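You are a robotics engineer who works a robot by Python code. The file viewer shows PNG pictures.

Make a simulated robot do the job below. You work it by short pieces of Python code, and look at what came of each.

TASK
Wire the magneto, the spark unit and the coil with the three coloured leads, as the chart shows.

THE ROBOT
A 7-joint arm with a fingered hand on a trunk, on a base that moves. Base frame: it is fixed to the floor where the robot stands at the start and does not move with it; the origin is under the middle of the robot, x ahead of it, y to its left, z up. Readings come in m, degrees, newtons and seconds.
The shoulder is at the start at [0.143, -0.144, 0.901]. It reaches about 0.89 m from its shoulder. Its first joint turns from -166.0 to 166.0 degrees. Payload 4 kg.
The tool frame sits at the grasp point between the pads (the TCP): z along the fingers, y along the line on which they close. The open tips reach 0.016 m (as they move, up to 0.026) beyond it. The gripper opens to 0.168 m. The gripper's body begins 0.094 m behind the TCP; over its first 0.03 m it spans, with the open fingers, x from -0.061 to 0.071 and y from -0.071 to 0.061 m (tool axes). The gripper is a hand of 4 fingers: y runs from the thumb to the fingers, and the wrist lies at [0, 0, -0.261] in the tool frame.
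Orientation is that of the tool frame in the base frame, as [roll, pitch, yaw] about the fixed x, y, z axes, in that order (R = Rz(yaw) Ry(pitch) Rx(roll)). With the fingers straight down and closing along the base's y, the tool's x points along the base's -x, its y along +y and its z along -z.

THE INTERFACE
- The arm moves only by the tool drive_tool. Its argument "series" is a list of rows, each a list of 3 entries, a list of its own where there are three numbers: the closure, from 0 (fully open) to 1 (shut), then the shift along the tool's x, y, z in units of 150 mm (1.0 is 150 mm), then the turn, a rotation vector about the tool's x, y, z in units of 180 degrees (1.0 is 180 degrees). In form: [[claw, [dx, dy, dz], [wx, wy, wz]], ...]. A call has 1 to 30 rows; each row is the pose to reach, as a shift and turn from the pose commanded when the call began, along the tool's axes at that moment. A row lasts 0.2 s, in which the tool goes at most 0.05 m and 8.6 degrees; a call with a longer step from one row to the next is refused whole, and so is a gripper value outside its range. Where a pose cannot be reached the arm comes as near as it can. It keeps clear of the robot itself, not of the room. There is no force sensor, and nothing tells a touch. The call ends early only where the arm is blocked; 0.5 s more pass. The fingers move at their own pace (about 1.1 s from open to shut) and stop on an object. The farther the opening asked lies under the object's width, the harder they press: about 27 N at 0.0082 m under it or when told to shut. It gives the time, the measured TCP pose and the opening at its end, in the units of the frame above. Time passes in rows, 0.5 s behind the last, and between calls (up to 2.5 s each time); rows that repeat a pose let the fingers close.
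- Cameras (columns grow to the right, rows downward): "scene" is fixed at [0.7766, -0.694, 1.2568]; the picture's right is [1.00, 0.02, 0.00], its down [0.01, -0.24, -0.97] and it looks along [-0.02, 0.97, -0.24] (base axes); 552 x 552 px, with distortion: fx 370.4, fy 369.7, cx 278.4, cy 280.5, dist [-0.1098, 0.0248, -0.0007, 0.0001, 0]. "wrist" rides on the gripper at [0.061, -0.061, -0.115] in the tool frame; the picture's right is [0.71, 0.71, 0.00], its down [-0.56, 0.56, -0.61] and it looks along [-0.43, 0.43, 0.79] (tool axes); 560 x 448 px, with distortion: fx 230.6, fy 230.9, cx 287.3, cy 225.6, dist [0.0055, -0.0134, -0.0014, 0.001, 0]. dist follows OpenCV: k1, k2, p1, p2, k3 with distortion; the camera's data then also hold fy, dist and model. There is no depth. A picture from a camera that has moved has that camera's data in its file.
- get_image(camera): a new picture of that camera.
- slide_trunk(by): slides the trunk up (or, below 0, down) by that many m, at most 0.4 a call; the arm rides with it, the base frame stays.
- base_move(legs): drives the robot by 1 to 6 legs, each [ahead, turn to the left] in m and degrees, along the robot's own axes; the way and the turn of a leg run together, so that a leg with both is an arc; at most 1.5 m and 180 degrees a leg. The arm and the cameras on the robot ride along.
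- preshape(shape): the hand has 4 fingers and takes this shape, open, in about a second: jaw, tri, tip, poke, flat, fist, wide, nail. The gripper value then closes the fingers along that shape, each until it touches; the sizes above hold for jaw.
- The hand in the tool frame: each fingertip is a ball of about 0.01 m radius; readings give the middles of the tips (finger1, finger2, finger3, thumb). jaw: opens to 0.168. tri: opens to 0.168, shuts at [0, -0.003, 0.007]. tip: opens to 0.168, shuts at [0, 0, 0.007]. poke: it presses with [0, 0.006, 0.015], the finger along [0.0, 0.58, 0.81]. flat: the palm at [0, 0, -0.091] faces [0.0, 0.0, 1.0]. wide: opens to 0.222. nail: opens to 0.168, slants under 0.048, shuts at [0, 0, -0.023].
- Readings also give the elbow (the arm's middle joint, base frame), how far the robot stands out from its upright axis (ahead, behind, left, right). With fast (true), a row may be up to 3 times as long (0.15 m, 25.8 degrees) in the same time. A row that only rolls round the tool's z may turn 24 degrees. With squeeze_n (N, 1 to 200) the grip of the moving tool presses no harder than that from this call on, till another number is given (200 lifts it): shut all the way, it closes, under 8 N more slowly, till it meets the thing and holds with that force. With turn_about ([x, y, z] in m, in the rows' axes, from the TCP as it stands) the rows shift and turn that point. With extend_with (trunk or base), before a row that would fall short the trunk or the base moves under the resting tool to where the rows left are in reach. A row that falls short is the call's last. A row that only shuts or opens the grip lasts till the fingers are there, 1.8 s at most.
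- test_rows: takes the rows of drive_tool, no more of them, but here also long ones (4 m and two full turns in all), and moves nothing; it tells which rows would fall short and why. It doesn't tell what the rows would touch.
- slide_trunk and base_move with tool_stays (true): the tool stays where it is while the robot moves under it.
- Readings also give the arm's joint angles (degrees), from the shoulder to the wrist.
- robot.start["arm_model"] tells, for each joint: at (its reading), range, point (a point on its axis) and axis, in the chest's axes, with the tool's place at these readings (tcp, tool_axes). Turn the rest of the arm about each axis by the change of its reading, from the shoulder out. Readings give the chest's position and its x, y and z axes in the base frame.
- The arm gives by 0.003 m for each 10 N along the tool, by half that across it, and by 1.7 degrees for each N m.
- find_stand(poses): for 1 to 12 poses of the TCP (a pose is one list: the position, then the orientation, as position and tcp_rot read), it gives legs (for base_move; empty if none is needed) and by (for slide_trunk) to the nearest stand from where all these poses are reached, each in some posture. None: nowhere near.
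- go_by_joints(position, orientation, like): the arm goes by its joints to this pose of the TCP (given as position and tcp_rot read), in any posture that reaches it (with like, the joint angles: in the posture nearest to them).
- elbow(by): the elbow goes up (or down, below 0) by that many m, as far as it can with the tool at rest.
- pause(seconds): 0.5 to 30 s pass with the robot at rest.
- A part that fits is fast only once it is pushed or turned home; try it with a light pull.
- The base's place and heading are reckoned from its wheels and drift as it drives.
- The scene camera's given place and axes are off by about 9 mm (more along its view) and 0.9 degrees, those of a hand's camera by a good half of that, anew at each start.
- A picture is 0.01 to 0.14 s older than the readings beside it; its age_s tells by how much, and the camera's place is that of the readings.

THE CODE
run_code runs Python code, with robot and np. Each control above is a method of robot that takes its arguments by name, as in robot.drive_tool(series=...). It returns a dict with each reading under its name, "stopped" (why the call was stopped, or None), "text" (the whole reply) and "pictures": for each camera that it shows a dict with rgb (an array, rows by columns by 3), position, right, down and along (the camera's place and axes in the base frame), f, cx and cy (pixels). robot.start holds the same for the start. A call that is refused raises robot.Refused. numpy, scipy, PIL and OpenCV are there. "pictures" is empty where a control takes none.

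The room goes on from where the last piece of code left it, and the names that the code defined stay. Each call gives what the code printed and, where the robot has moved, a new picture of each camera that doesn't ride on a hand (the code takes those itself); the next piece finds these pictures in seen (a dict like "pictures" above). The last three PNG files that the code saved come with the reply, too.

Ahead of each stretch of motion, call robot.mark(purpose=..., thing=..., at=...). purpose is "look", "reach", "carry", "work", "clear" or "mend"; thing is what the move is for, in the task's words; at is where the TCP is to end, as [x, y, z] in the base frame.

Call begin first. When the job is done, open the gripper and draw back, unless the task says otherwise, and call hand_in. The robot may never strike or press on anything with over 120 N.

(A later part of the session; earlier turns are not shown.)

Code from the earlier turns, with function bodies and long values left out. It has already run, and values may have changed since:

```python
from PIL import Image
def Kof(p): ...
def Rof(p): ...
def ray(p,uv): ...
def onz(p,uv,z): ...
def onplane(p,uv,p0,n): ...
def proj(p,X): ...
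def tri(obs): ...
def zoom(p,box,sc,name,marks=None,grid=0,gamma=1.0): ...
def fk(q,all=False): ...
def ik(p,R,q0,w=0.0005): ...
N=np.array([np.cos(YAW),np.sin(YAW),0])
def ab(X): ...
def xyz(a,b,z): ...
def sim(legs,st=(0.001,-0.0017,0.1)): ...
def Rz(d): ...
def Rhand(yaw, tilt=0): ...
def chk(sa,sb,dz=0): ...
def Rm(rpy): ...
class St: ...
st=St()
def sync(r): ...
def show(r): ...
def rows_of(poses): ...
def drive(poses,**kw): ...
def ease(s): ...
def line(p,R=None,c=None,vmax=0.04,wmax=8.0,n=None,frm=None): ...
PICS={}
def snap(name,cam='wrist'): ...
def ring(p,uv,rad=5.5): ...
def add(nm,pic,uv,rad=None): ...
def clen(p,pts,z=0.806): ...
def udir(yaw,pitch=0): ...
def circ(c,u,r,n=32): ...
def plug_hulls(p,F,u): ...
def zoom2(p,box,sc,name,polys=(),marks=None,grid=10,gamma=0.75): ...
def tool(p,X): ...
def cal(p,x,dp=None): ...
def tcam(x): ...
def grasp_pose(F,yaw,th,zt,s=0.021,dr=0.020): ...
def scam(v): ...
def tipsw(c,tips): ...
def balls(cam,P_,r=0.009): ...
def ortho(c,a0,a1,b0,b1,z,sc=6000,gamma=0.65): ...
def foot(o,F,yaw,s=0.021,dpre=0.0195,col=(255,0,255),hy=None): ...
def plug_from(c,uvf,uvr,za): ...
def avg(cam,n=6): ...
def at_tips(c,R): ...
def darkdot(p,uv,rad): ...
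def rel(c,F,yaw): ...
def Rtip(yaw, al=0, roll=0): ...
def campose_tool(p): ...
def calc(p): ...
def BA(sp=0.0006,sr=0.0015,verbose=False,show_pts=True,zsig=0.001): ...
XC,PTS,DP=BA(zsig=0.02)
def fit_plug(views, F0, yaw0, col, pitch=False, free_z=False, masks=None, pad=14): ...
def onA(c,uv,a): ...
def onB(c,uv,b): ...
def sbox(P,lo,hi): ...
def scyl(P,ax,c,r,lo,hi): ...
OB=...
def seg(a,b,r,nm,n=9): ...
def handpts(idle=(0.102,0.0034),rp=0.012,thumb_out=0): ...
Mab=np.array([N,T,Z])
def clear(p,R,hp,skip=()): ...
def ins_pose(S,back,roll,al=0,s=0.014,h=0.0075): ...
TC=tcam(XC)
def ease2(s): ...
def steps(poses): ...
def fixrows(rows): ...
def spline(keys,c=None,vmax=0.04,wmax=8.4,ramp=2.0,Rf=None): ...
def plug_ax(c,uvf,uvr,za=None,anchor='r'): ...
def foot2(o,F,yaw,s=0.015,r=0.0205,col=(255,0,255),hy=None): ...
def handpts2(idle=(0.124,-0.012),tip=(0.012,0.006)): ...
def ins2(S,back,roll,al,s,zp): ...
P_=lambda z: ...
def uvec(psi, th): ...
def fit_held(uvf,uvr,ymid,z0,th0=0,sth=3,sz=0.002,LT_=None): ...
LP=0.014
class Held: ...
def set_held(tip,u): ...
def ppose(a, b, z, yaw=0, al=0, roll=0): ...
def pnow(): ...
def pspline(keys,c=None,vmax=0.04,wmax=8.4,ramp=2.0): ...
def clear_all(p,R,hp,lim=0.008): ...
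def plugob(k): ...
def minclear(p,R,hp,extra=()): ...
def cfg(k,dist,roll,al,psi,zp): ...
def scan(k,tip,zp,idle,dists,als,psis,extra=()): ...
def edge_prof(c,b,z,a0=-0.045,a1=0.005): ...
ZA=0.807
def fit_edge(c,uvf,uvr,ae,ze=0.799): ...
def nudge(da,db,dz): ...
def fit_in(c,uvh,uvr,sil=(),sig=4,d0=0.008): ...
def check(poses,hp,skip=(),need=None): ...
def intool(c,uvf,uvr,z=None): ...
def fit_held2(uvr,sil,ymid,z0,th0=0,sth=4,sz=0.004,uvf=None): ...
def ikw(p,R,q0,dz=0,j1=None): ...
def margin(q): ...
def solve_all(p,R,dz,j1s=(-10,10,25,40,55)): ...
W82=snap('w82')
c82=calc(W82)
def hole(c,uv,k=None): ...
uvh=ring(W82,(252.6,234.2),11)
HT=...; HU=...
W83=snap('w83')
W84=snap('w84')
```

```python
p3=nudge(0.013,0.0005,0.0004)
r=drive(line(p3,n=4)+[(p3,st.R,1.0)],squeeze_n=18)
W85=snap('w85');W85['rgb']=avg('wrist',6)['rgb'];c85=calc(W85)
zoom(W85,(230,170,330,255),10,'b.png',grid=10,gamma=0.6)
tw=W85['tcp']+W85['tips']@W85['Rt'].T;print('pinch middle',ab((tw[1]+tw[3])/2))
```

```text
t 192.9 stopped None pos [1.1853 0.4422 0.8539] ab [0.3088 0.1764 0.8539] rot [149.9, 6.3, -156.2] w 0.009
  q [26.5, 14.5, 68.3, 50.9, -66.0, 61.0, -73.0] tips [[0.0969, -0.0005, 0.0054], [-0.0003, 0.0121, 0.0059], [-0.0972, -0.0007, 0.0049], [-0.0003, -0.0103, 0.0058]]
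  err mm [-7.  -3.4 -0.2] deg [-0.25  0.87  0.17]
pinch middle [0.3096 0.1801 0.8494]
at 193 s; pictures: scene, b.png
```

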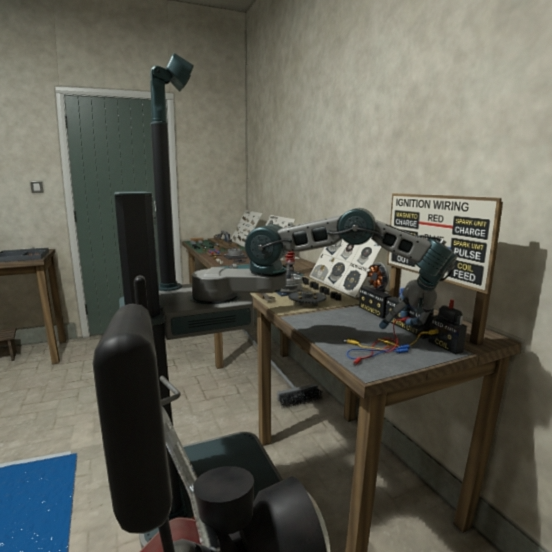

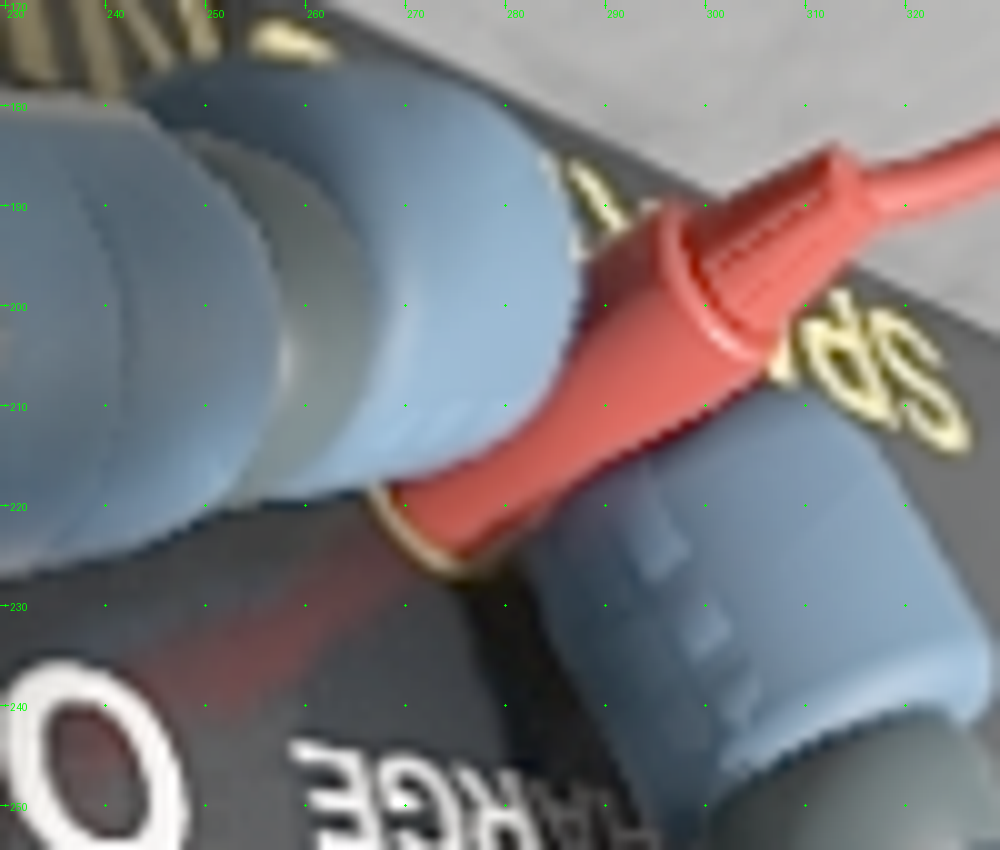

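```python
robot.mark(purpose='work',thing='red lead, light pull at the spark unit CHARGE socket',at=nudge(-0.0105,0,0).tolist())
r=drive(line(nudge(-0.0105,0,0),n=3))
W86=snap('w86');W86['rgb']=avg('wrist',8)['rgb'];c86=calc(W86)
a_=Image.fromarray(np.hstack([np.array(Image.fromarray((255*(w['rgb']/255.)**.6).astype(np.uint8)).crop((252,205,292,240)).resize((800,700),Image.BICUBIC)) for w in (W85,W86)]));a_.save('a.png')
zoom(W86,(230,170,330,255),10,'b.png',grid=10,gamma=0.6)
```

```text
t 194.0 stopped None pos [1.1825 0.4409 0.8543] ab [0.3057 0.1764 0.8543] rot [150.1, 7.0, -156.6] w 0.009
  q [21.6, 21.2, 65.1, 56.7, -61.9, 59.8, -79.4] tips [[0.0969, -0.0005, 0.0054], [-0.0003, 0.0121, 0.0059], [-0.0972, -0.0007, 0.0049], [0.0005, -0.012, 0.0062]]
  err mm [-0.2 -0.4  0.2] deg [-0.15  0.15 -0.26]
at 194 s; pictures: scene, a.png, b.png
```

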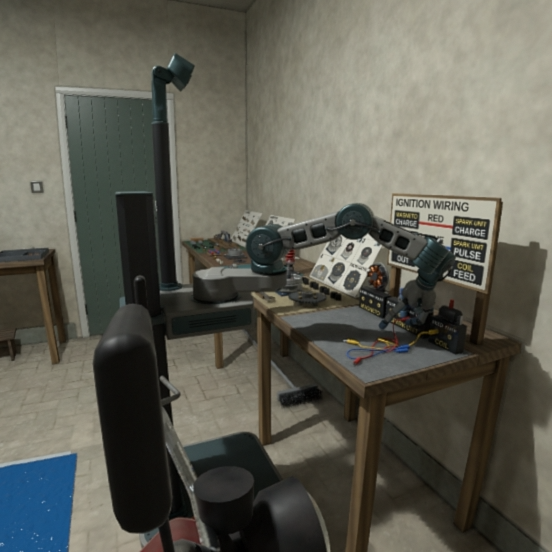

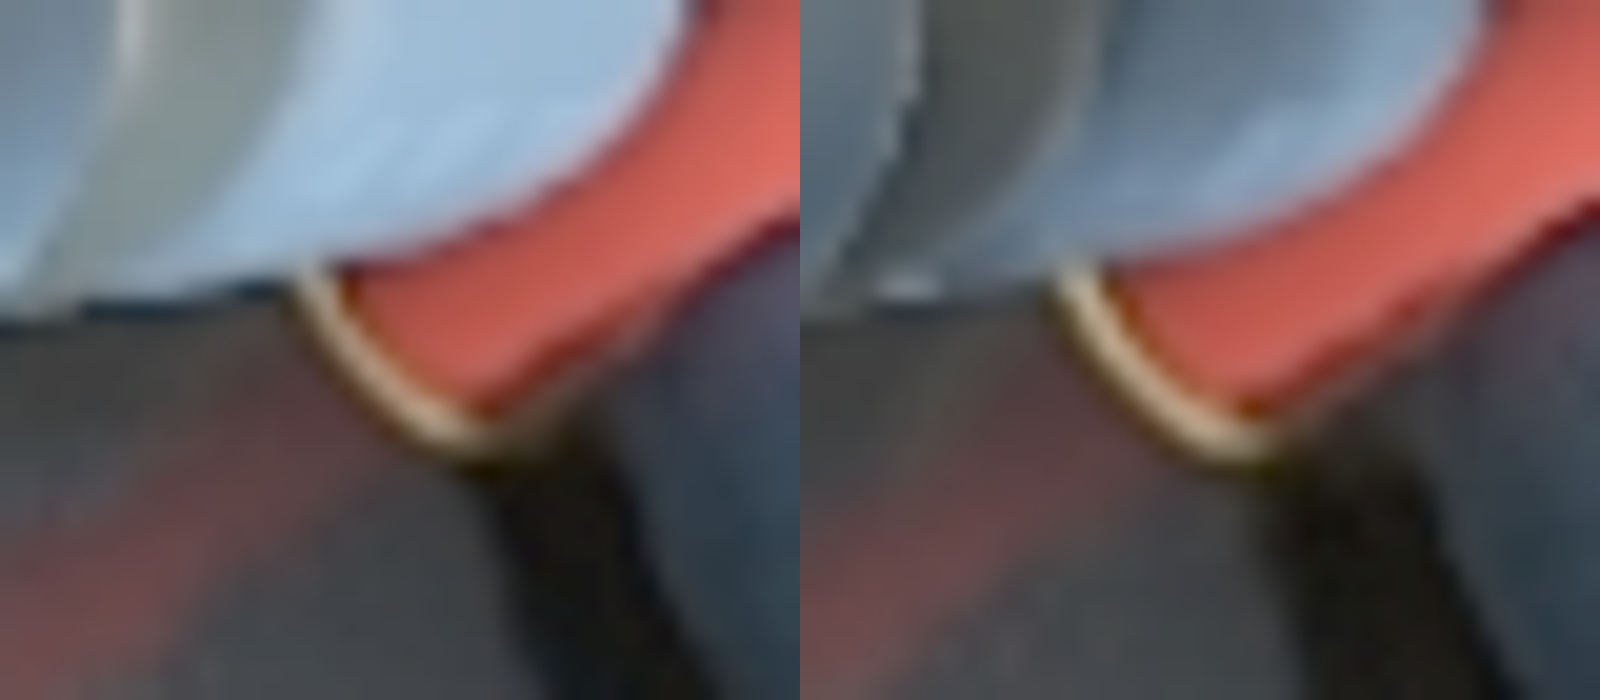

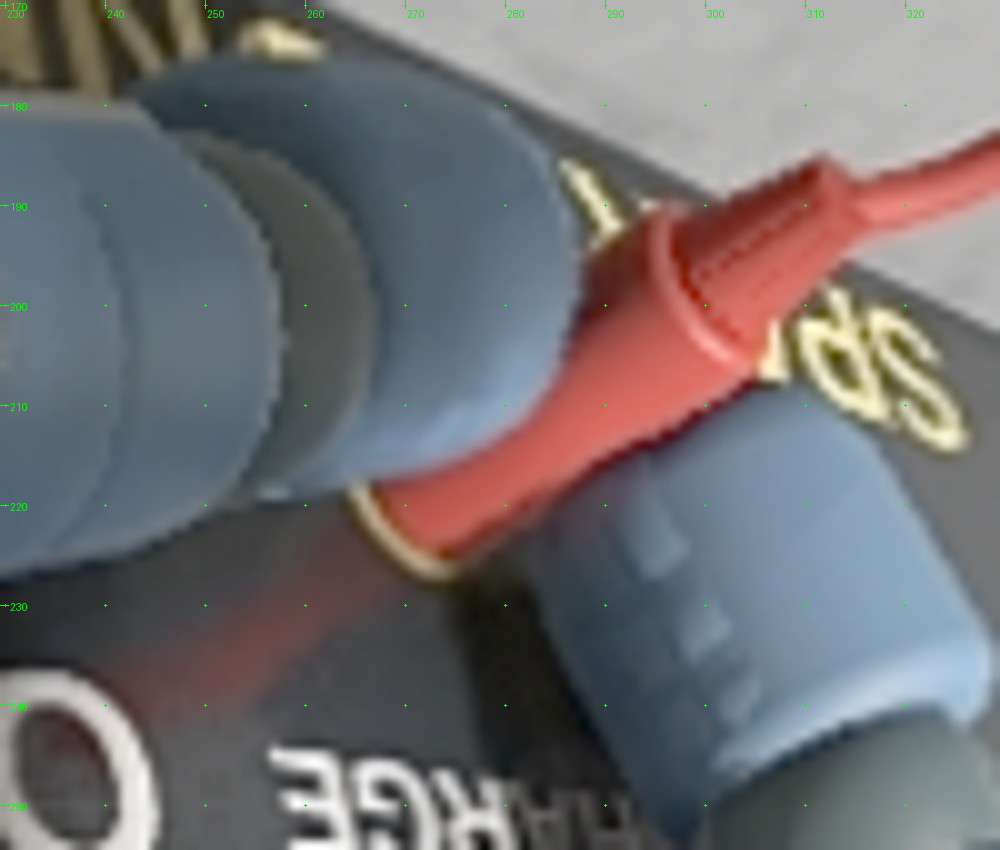

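```python
k0=pnow();print(np.round(k0,4));OB['s3p']=plugob('s3')
HPo=handpts2(tip=(0.022,0.006));HPm=handpts2(idle=(0.11,-0.002),tip=(0.02,0.006))
path=pspline([(0,*k0,0.85),(0.07,0.301,0.172,0.860,0,3,30,0.85),(0.14,0.296,0.152,0.882,0,4,27,0.85),(0.22,0.275,0.135,0.902,0,4,22,0.85),(0.36,0.205,0.122,0.908,-10,2,13,0.85),(0.72,0.09,0.085,0.875,-100,-2,2,0.87),(1,0.046,0.069,0.842,-146,-4,0,0.885)],vmax=0.035,wmax=8.4,ramp=2.5)
steps(path);print(len(path));check(path,HPo,skip=('s3p',),need=-0.001);check(path,HPm,skip=('s3p',),need=-0.001)
print([clear_all(p,R,HPo,0.005) for p,R,c in path[:8]])
t=robot.test_rows(series=fixrows(rows_of(path)));print(t['text'][:300]);assert 'every row' in t['text']
robot.mark(purpose='clear',thing='red lead at the spark unit CHARGE socket',at=path[6][0].tolist())
r=drive([(st.p+0.001*N,st.R,0.85)],squeeze_n=12)
robot.mark(purpose='reach',thing='red lead, second plug',at=xyz(0.046,0.069,0.8195).tolist())
r=drive(path)
W87=snap('w87');W87['rgb']=avg('wrist',6)['rgb'];c87=calc(W87)
zoom(W87,(0,0,560,448),2,'a.png',gamma=0.7)
ortho(c87,-0.02,0.12,0.01,0.15,ZA,sc=7000)[0].save('b.png')
S87=avg('scene',10);zoom(S87,(290,280,480,400),8,'c.png',gamma=0.75)
```

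```text
[ 0.3071  0.1822  0.846  -1.2506  2.1649 30.    ]
max step 0.0321 8.2
24
clearance (np.float64(0.0024), 'spark', 'pinch2', 0)
clearance (np.float64(0.0025), 'spark', 'pinch2', 0)
[{'spark/pinch2': 4.6}, {}, {}, {}, {}, {}, {}, {}]
every row is in reach
fingertips at the last pose, as now bent (base frame): [[1.034, 0.322, 0.847], [0.998, 0.231, 0.846], [0.94, 0.152, 0.848], [0.977, 0.243, 0.846]]
t 194.6 stopped None pos [1.1814 0.4412 0.8559] ab [0.3048 0.1771 0.8559] rot [150.0, 6.9, -156.5] w 0.0126
  q [21.9, 20.8, 65.3, 56.4, -62.2, 60.0, -79.0] tips [[0.0969, -0.0005, 0.0054], [-0.0006, 0.015, 0.0061], [-0.0972, -0.0007, 0.0049], [-0.0003, -0.0139, 0.0064]]
  err mm [-2.2 -0.5  1.8] deg [-0.1   0.28 -0.15]
t 199.8 stopped None pos [0.987  0.2371 0.8509] ab [0.0434 0.0715 0.8509] rot [180.0, 0.3, 61.2] w 0.0191
  q [-20.5, 86.5, 35.9, 99.9, 0.4, 44.1, -13.1] tips [[0.1235, 0.0001, -0.0129], [-0.0001, 0.0198, 0.0068], [-0.124, -0.0002, -0.0114], [-0.0003, -0.0193, 0.0073]]
  err mm [-2.8  0.9 -0.9] deg [-0.12  0.18 -0.14]
at 200 s; pictures: scene, a.png, b.png, c.png
```

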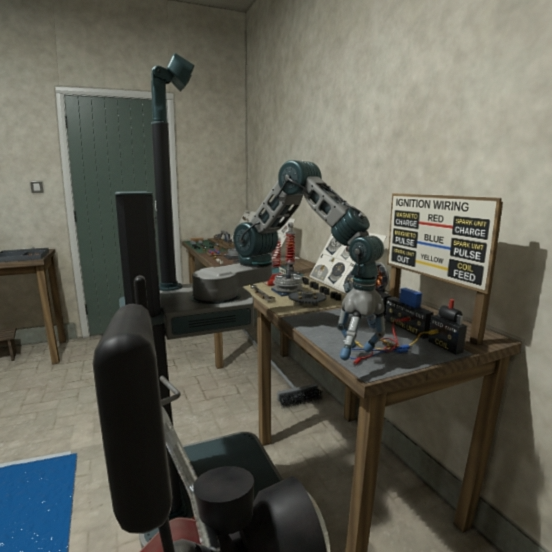

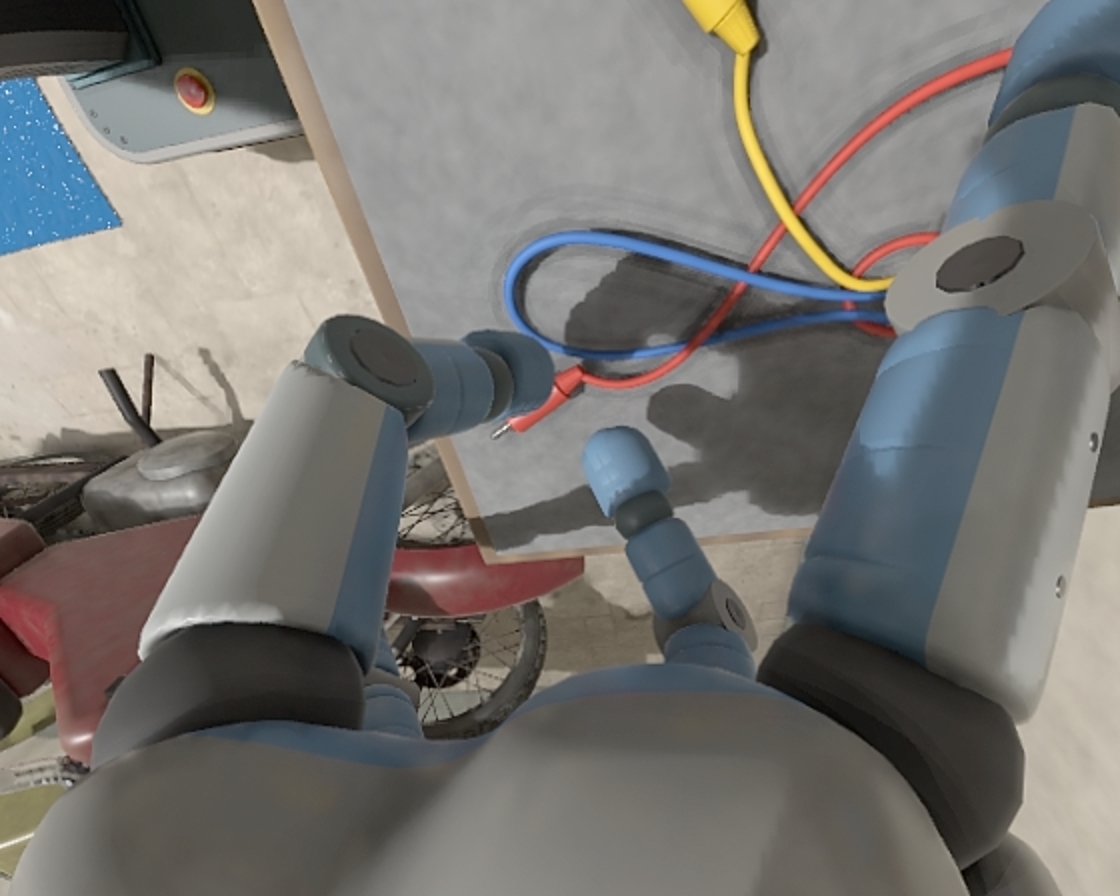

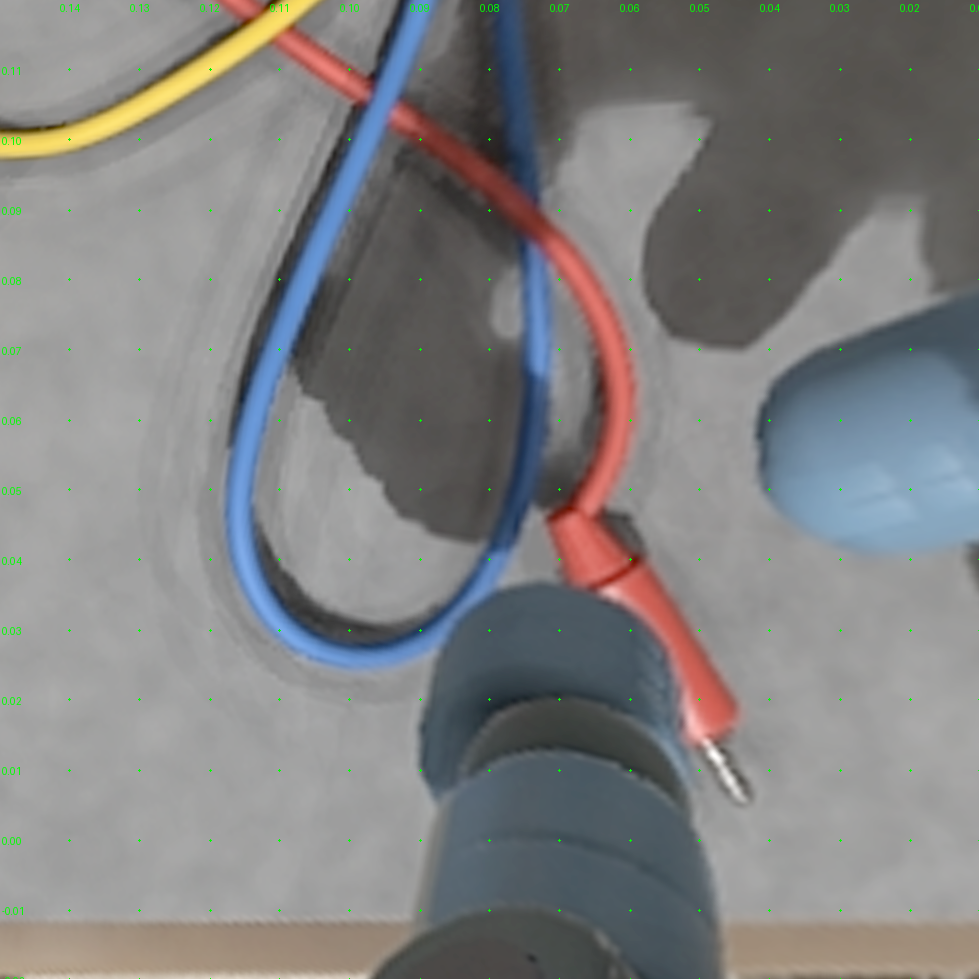

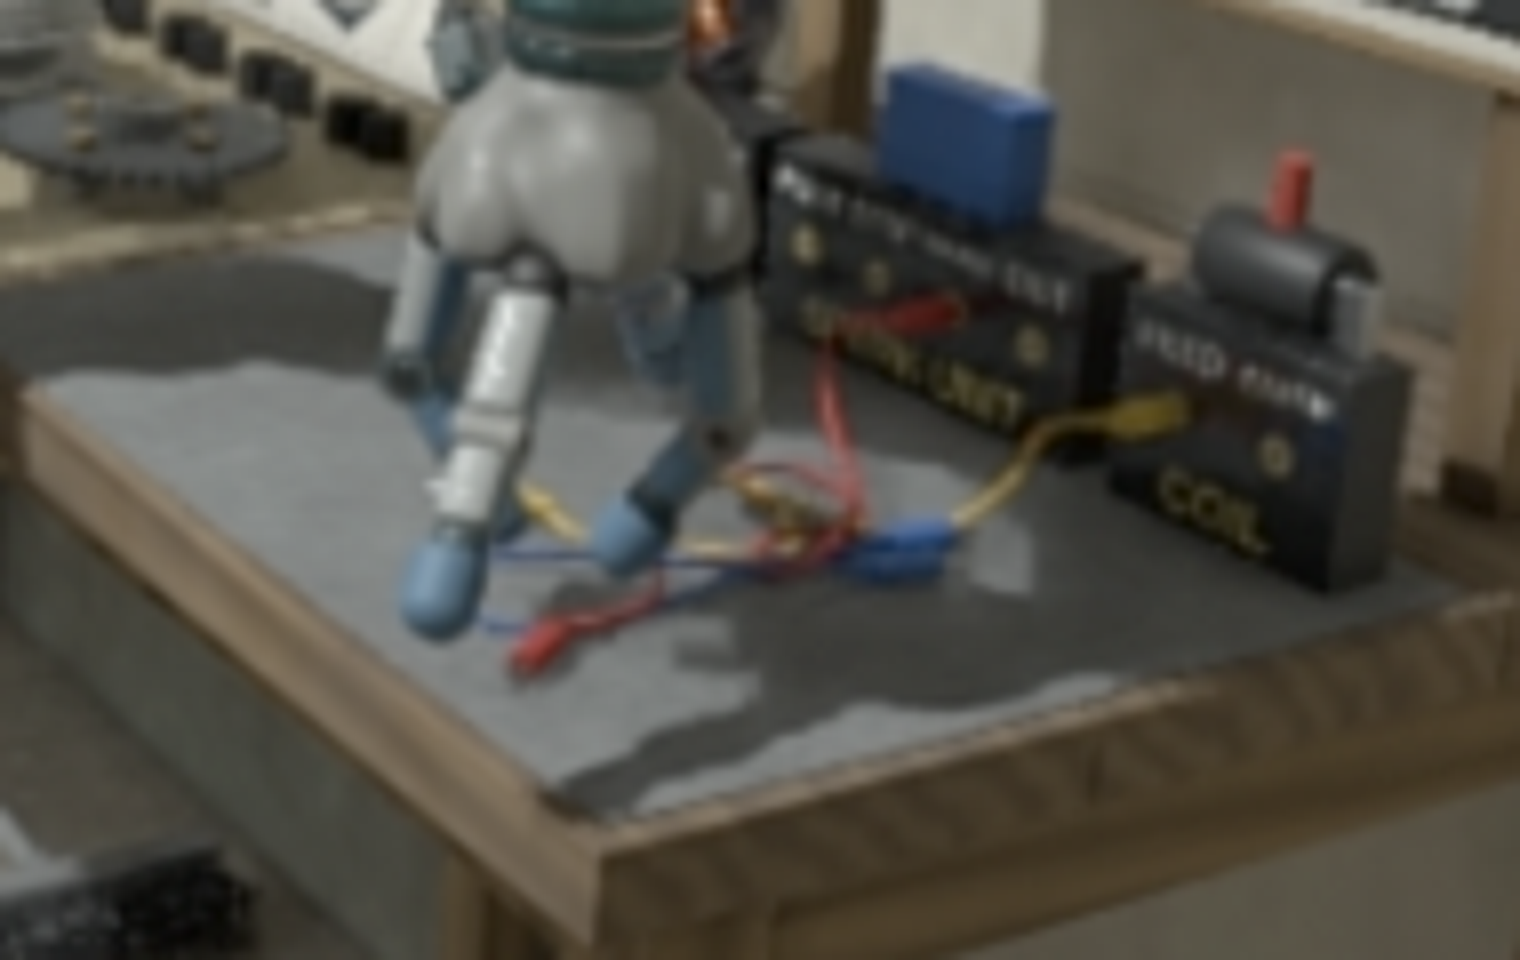

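```python
import inspect
import os
w=snap('w88');c88=calc(w)
Image.fromarray(w['rgb']).resize((1120,896),Image.BICUBIC).save('a.png')
s=avg('scene',4);Image.fromarray(s['rgb']).resize((1104,1104),Image.BICUBIC).save('b.png')
im,d,px,sc=ortho(c88,-0.05,0.16,-0.06,0.2,ZA,sc=4000);im.save('c.png')
```

```text
at 200 s; pictures: a.png, b.png, c.png
```

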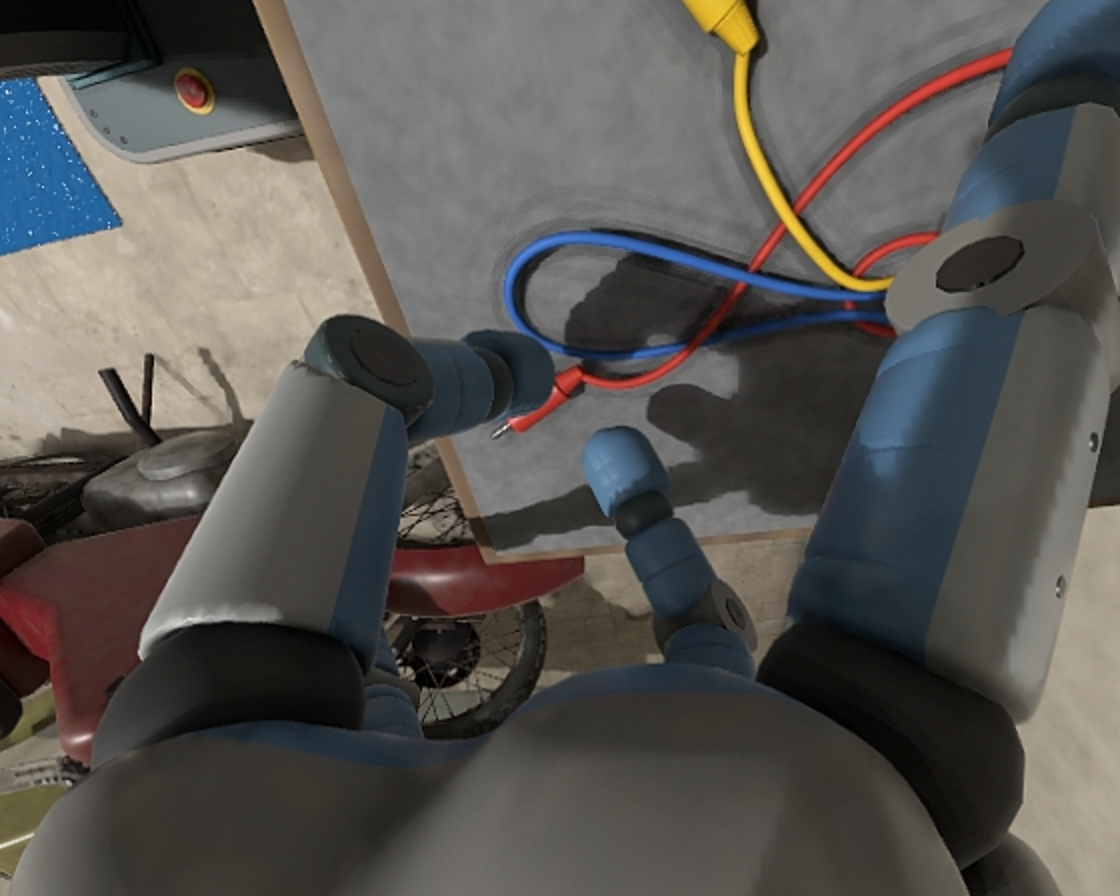

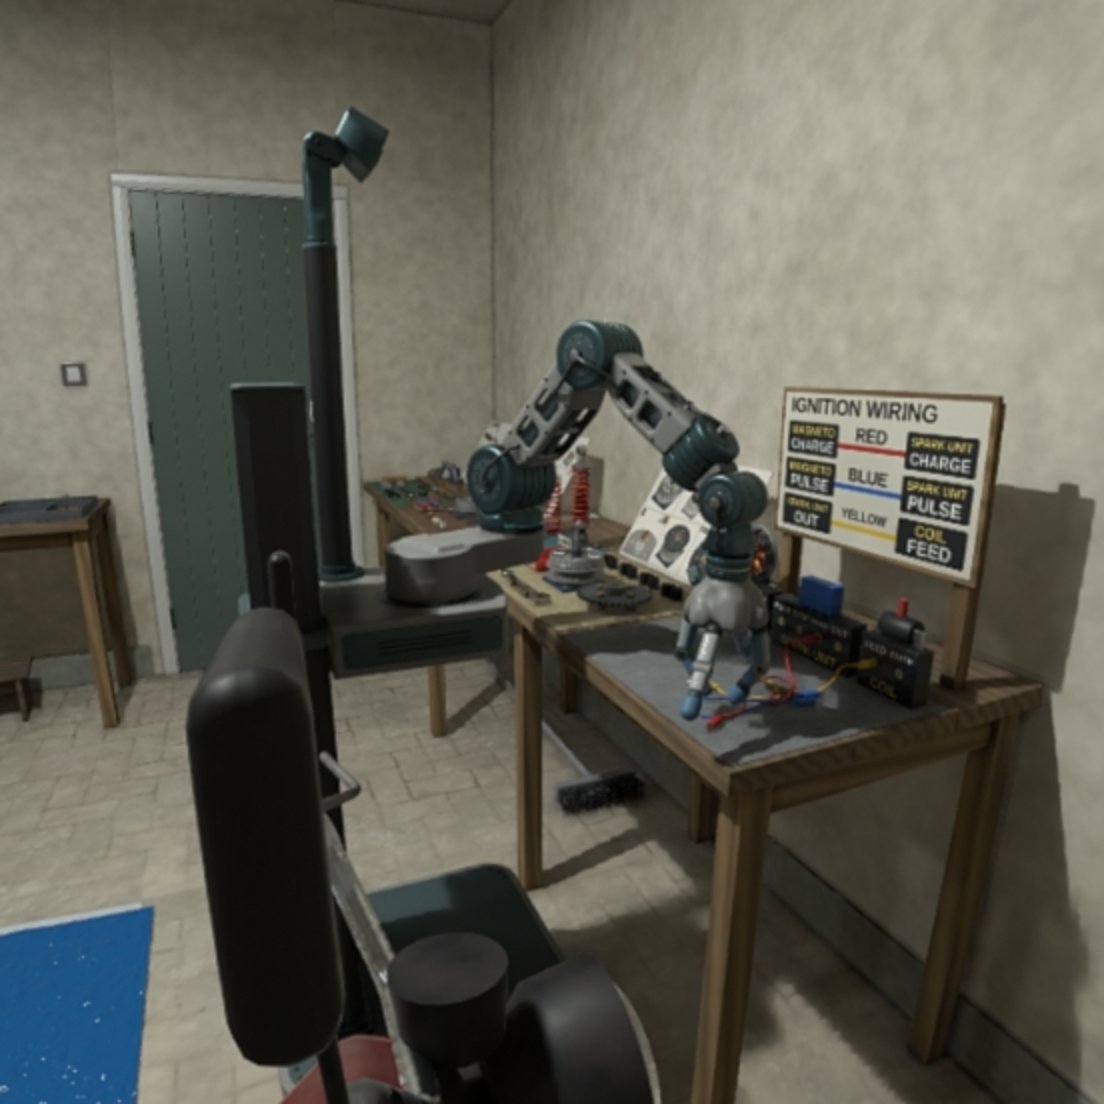

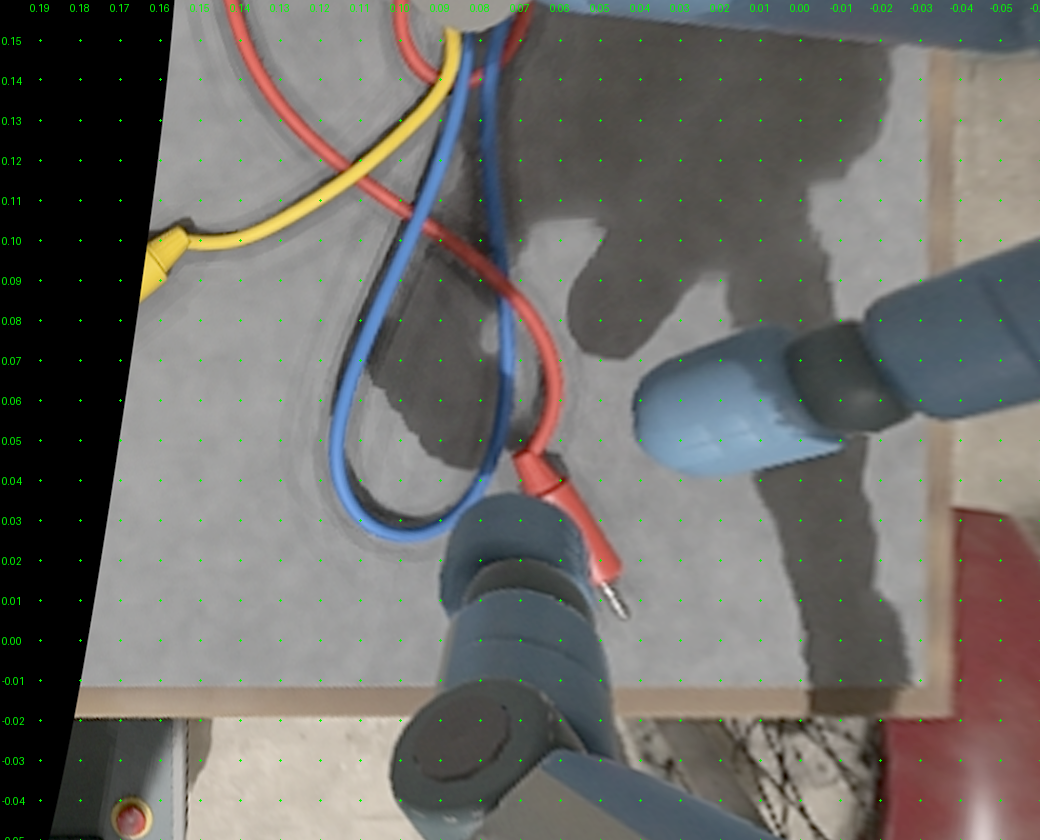

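```python
robot.mark(purpose='reach',thing='red lead, second plug',at=xyz(0.0312,0.0539,0.8192).tolist())
P=spline([(0,0.046,0.069,0.852,-143,0,0),(1,0.0325,0.0547,0.833,-148.5,-3.5,0),(1.6,0.0312,0.0539,0.8192,-149,-4,0)],c=0.885,vmax=0.015)
steps(P);print(len(P))
r=drive(P)
w=snap('w89');c89=calc(w)
zoom(w,(200,130,400,290),5,'a.png',grid=10,gamma=0.75)
im,d,px,sc=ortho(c89,-0.03,0.09,0.0,0.12,ZA,sc=7000);im.save('b.png')
```

```text
max step 0.0138 2.8
5
t 201.0 stopped None pos [0.981  0.2141 0.82  ] ab [0.0285 0.0531 0.82  ] rot [180.0, -3.8, 55.2] w 0.0188
  q [-16.1, 88.3, 40.6, 99.4, -4.8, 40.7, -9.9] tips [[0.1235, 0.0001, -0.0129], [0.0, 0.0188, 0.0072], [-0.124, -0.0002, -0.0114], [-0.0003, -0.0193, 0.0073]]
  err mm [-2.1 -1.9  0.8] deg [-0.16  0.11 -0.2 ]
at 201 s; pictures: scene, a.png, b.png
```

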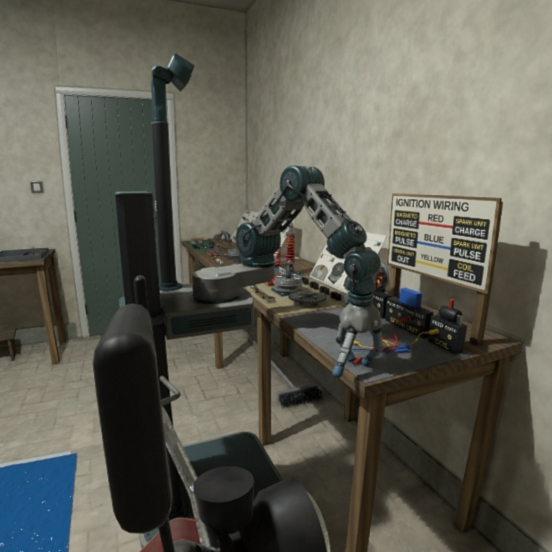

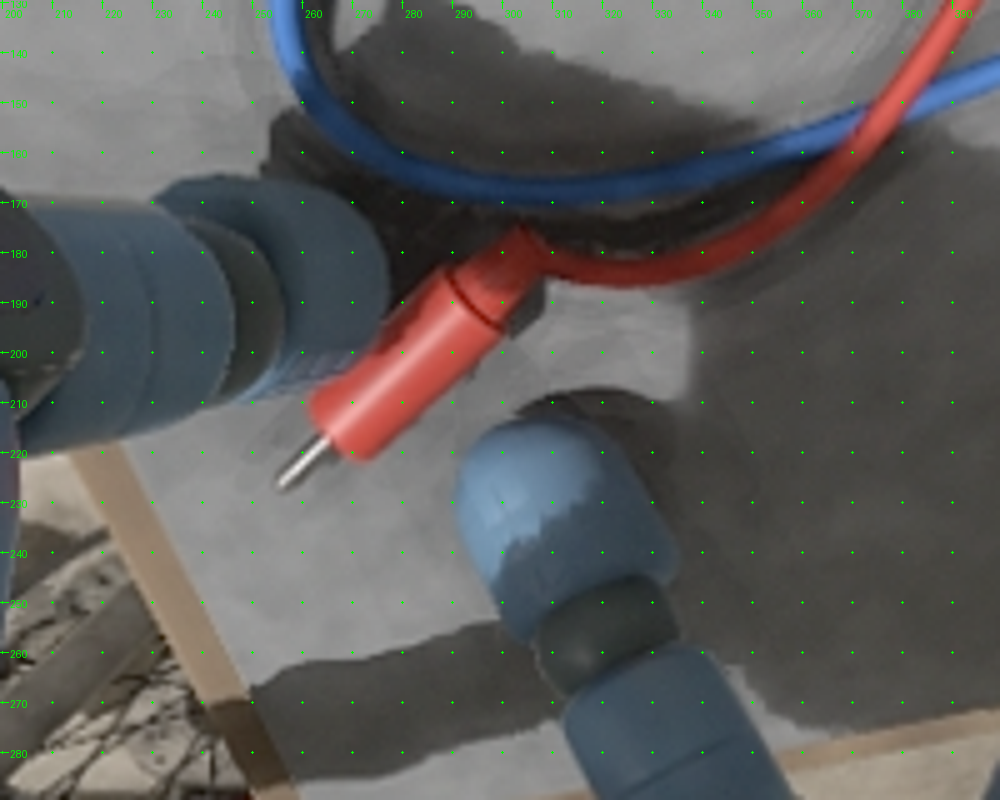

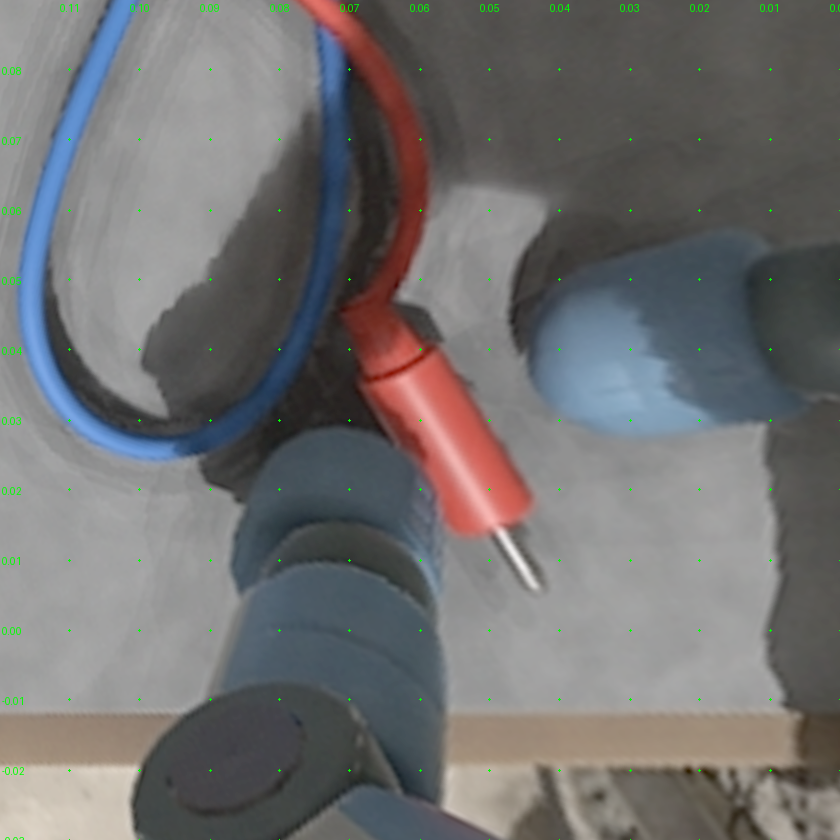

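```python
r=drive([(st.p,st.R,1.0)],squeeze_n=3)
w=snap('w90');c90=calc(w)
zoom(w,(200,130,400,290),5,'a.png',grid=10,gamma=0.75)
print(r['width'])
```

```text
t 201.7 stopped None pos [0.9808 0.2146 0.8204] ab [0.0285 0.0536 0.8204] rot [179.9, -3.8, 55.2] w 0.0033
  q [-16.2, 88.4, 40.5, 99.5, -4.8, 40.6, -9.9] tips [[0.1235, 0.0001, -0.0129], [0.0001, 0.0125, 0.0085], [-0.124, -0.0002, -0.0114], [-0.0005, -0.0124, 0.007]]
  err mm [-2.3 -1.4  1.2] deg [-0.22  0.03 -0.21]
0.0033
at 202 s; pictures: scene, a.png
```

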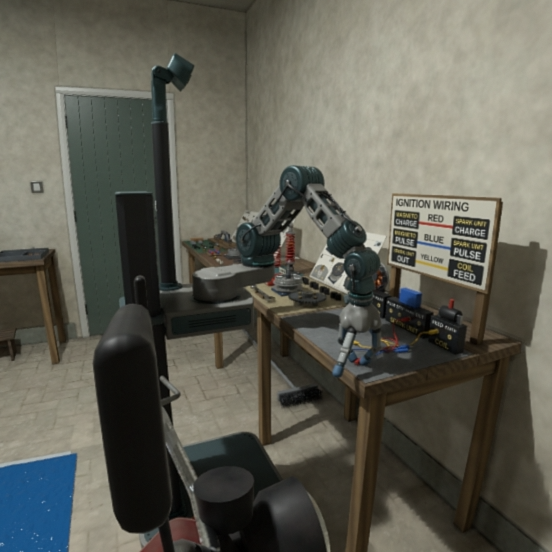

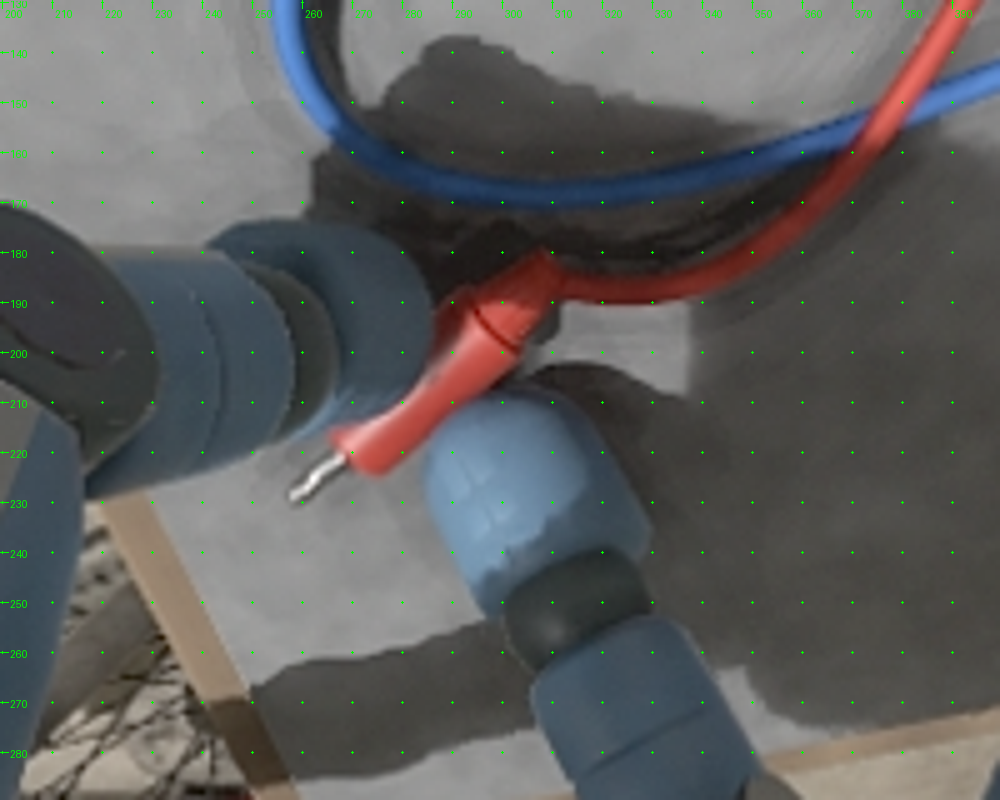

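```python
robot.mark(purpose='carry',thing='red lead, second plug (slide to the bench corner for a deeper grip)',at=xyz(-0.0188,-0.0483,0.8185).tolist())
P=spline([(0,0.0312,0.0539,0.8192,-149,-4,0),(0.3,0.026,0.040,0.8186,-146,-4,0),(1.5,0.002,-0.020,0.8185,-135,-4,0),(1.9,-0.0085,-0.0375,0.8185,-135,-3,0)],c=1.0,vmax=0.014,ramp=3)
steps(P);print(len(P))
r=drive(P)
w=snap('w91');c91=calc(w)
zoom(w,(200,130,400,290),5,'a.png',grid=10,gamma=0.75)
im,d,px,sc=ortho(c91,-0.05,0.05,-0.08,0.02,0.800,sc=8000);im.save('b.png')
```

```text
max step 0.0125 2.8
11
t 204.4 stopped None pos [0.9825 0.1187 0.821 ] ab [-0.0096 -0.0344  0.821 ] rot [-179.8, -3.1, 69.3] w 0.0009
  q [-4.1, 83.1, 48.3, 84.6, -3.8, 49.0, -31.1] tips [[0.1109, 0.0004, -0.0029], [-0.0003, 0.0121, 0.007], [-0.1126, 0.0002, -0.0032], [-0.0001, -0.0106, 0.008]]
  err mm [-2.3  2.4  2.5] deg [ 0.16  0.15 -0.09]
at 204 s; pictures: scene, a.png, b.png
```

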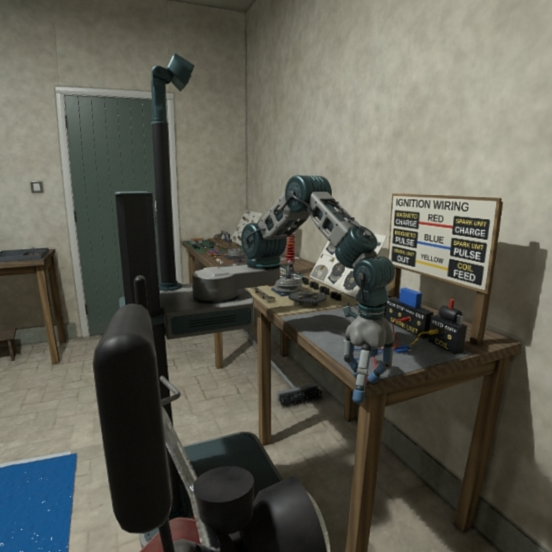

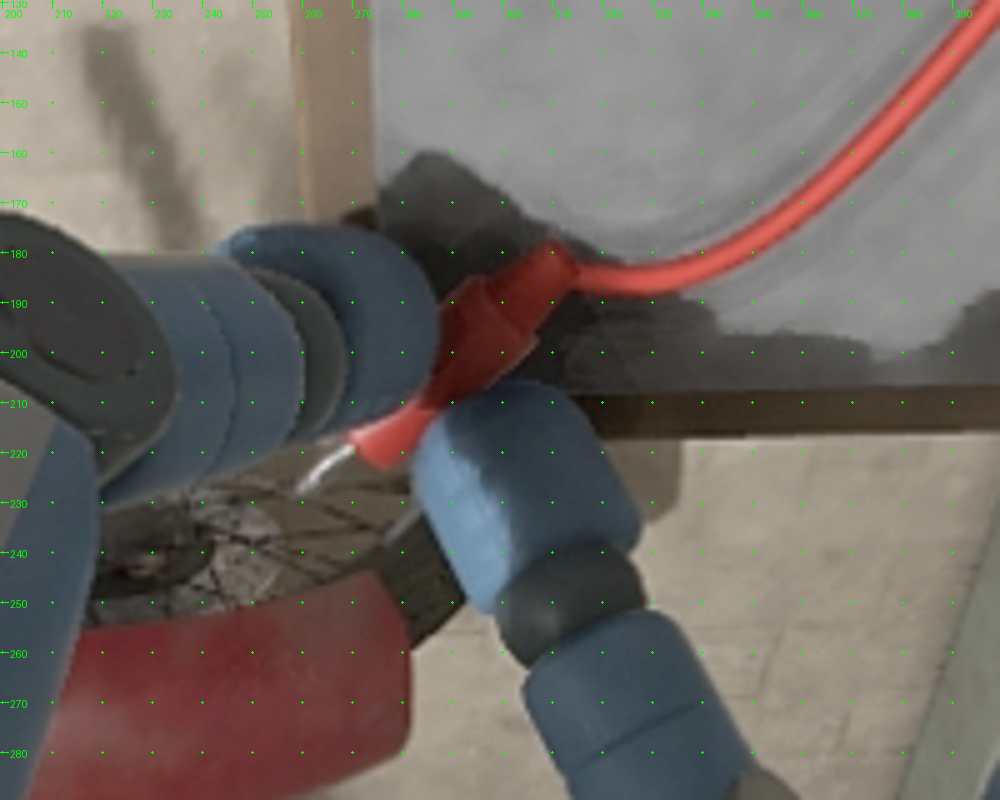

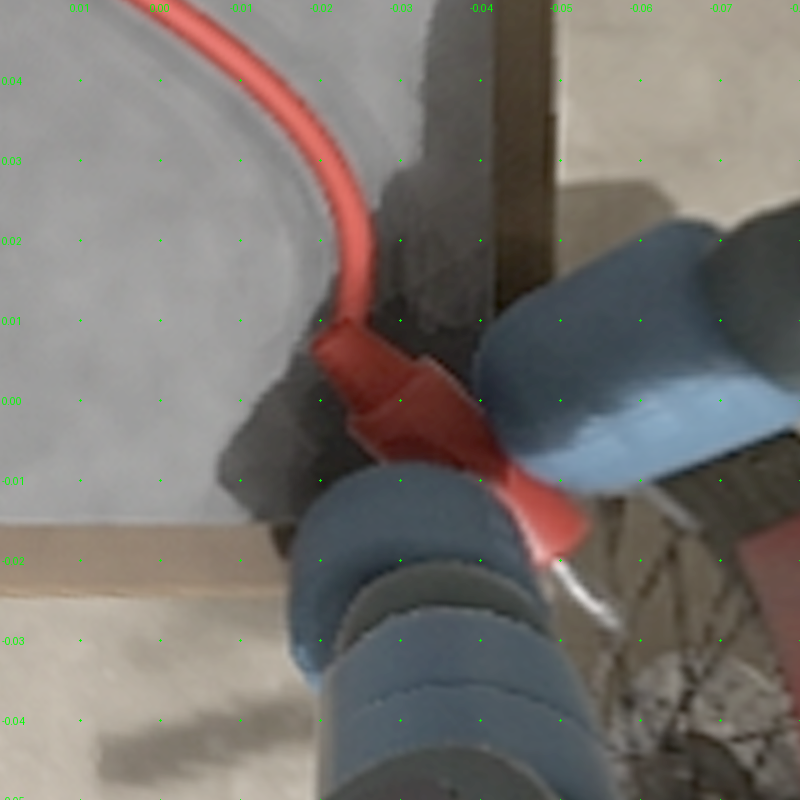

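```python
f,r_=intool(c91,(259.2,227.6),(312.3,181.6))
u=(f-r_)/np.linalg.norm(f-r_);print('s13 point',ab(f-u*(LP+0.013)),'boot',ab(r_))
zoom2(c91,(240,160,340,240),10,'a.png',polys=plug_hulls(c91,f-u*LP,u))
print([k for k in PICS.keys()][-30:])
```

```text
tip [-24.5  -0.3  12.1] boot [23.6  0.5 14.8] len 48.1 heading -135.9 s 10.5 [-0.0275 -0.0518  0.807 ]
s13 point [-0.0081 -0.033   0.807 ] boot [ 0.0071 -0.0183  0.807 ]
['w63', 'w64', 'tmp', 'w65', 'w66', 'w67', 'w68', 'w69', 'w70', 'w71', 'w72', 'w73', 'w74', 'w75', 'w76', 'w77', 'w78', 'w79', 'w80', 'w81', 'w82', 'w83', 'w84', 'w85', 'w86', 'w87', 'w88', 'w89', 'w90', 'w91']
at 204 s; pictures: a.png
```

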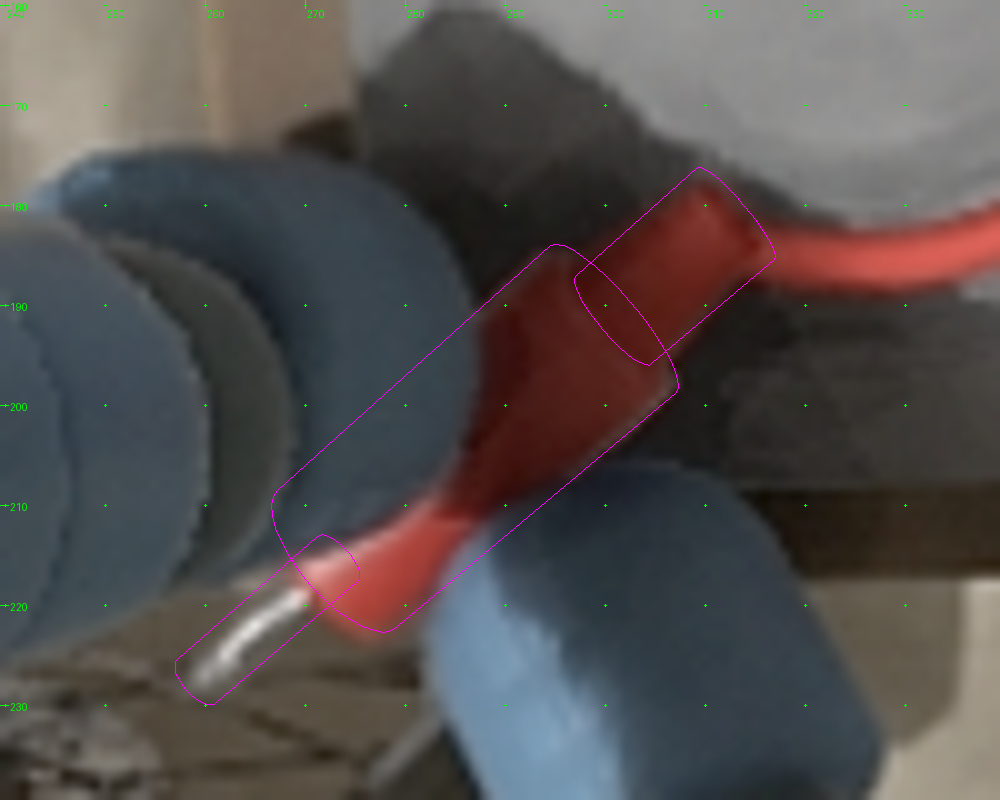

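```python
P=line(nudge(-0.0122,-0.0122,0.0003),Rtip(-135,-1,0),1.0,n=4)
r=drive(P)
w=snap('w92');c92=calc(w)
zoom(w,(220,150,360,260),7,'a.png',grid=10,gamma=0.75)
im,d,px,sc=ortho(c92,-0.05,0.05,-0.08,0.02,0.800,sc=8000);im.save('b.png')
```

```text
t 205.5 stopped None pos [0.9764 0.1003 0.82  ] ab [-0.0227 -0.0487  0.82  ] rot [-179.9, -1.4, 69.4] w 0.0009
  q [-3.0, 82.6, 48.8, 83.6, -1.6, 48.5, -33.3] tips [[0.1109, 0.0004, -0.0029], [-0.0003, 0.0121, 0.007], [-0.1126, 0.0002, -0.0032], [-0.0001, -0.0106, 0.008]]
  err mm [-2.3  0.1  1.2] deg [ 0.41 -0.05  0.  ]
at 206 s; pictures: scene, a.png, b.png
```

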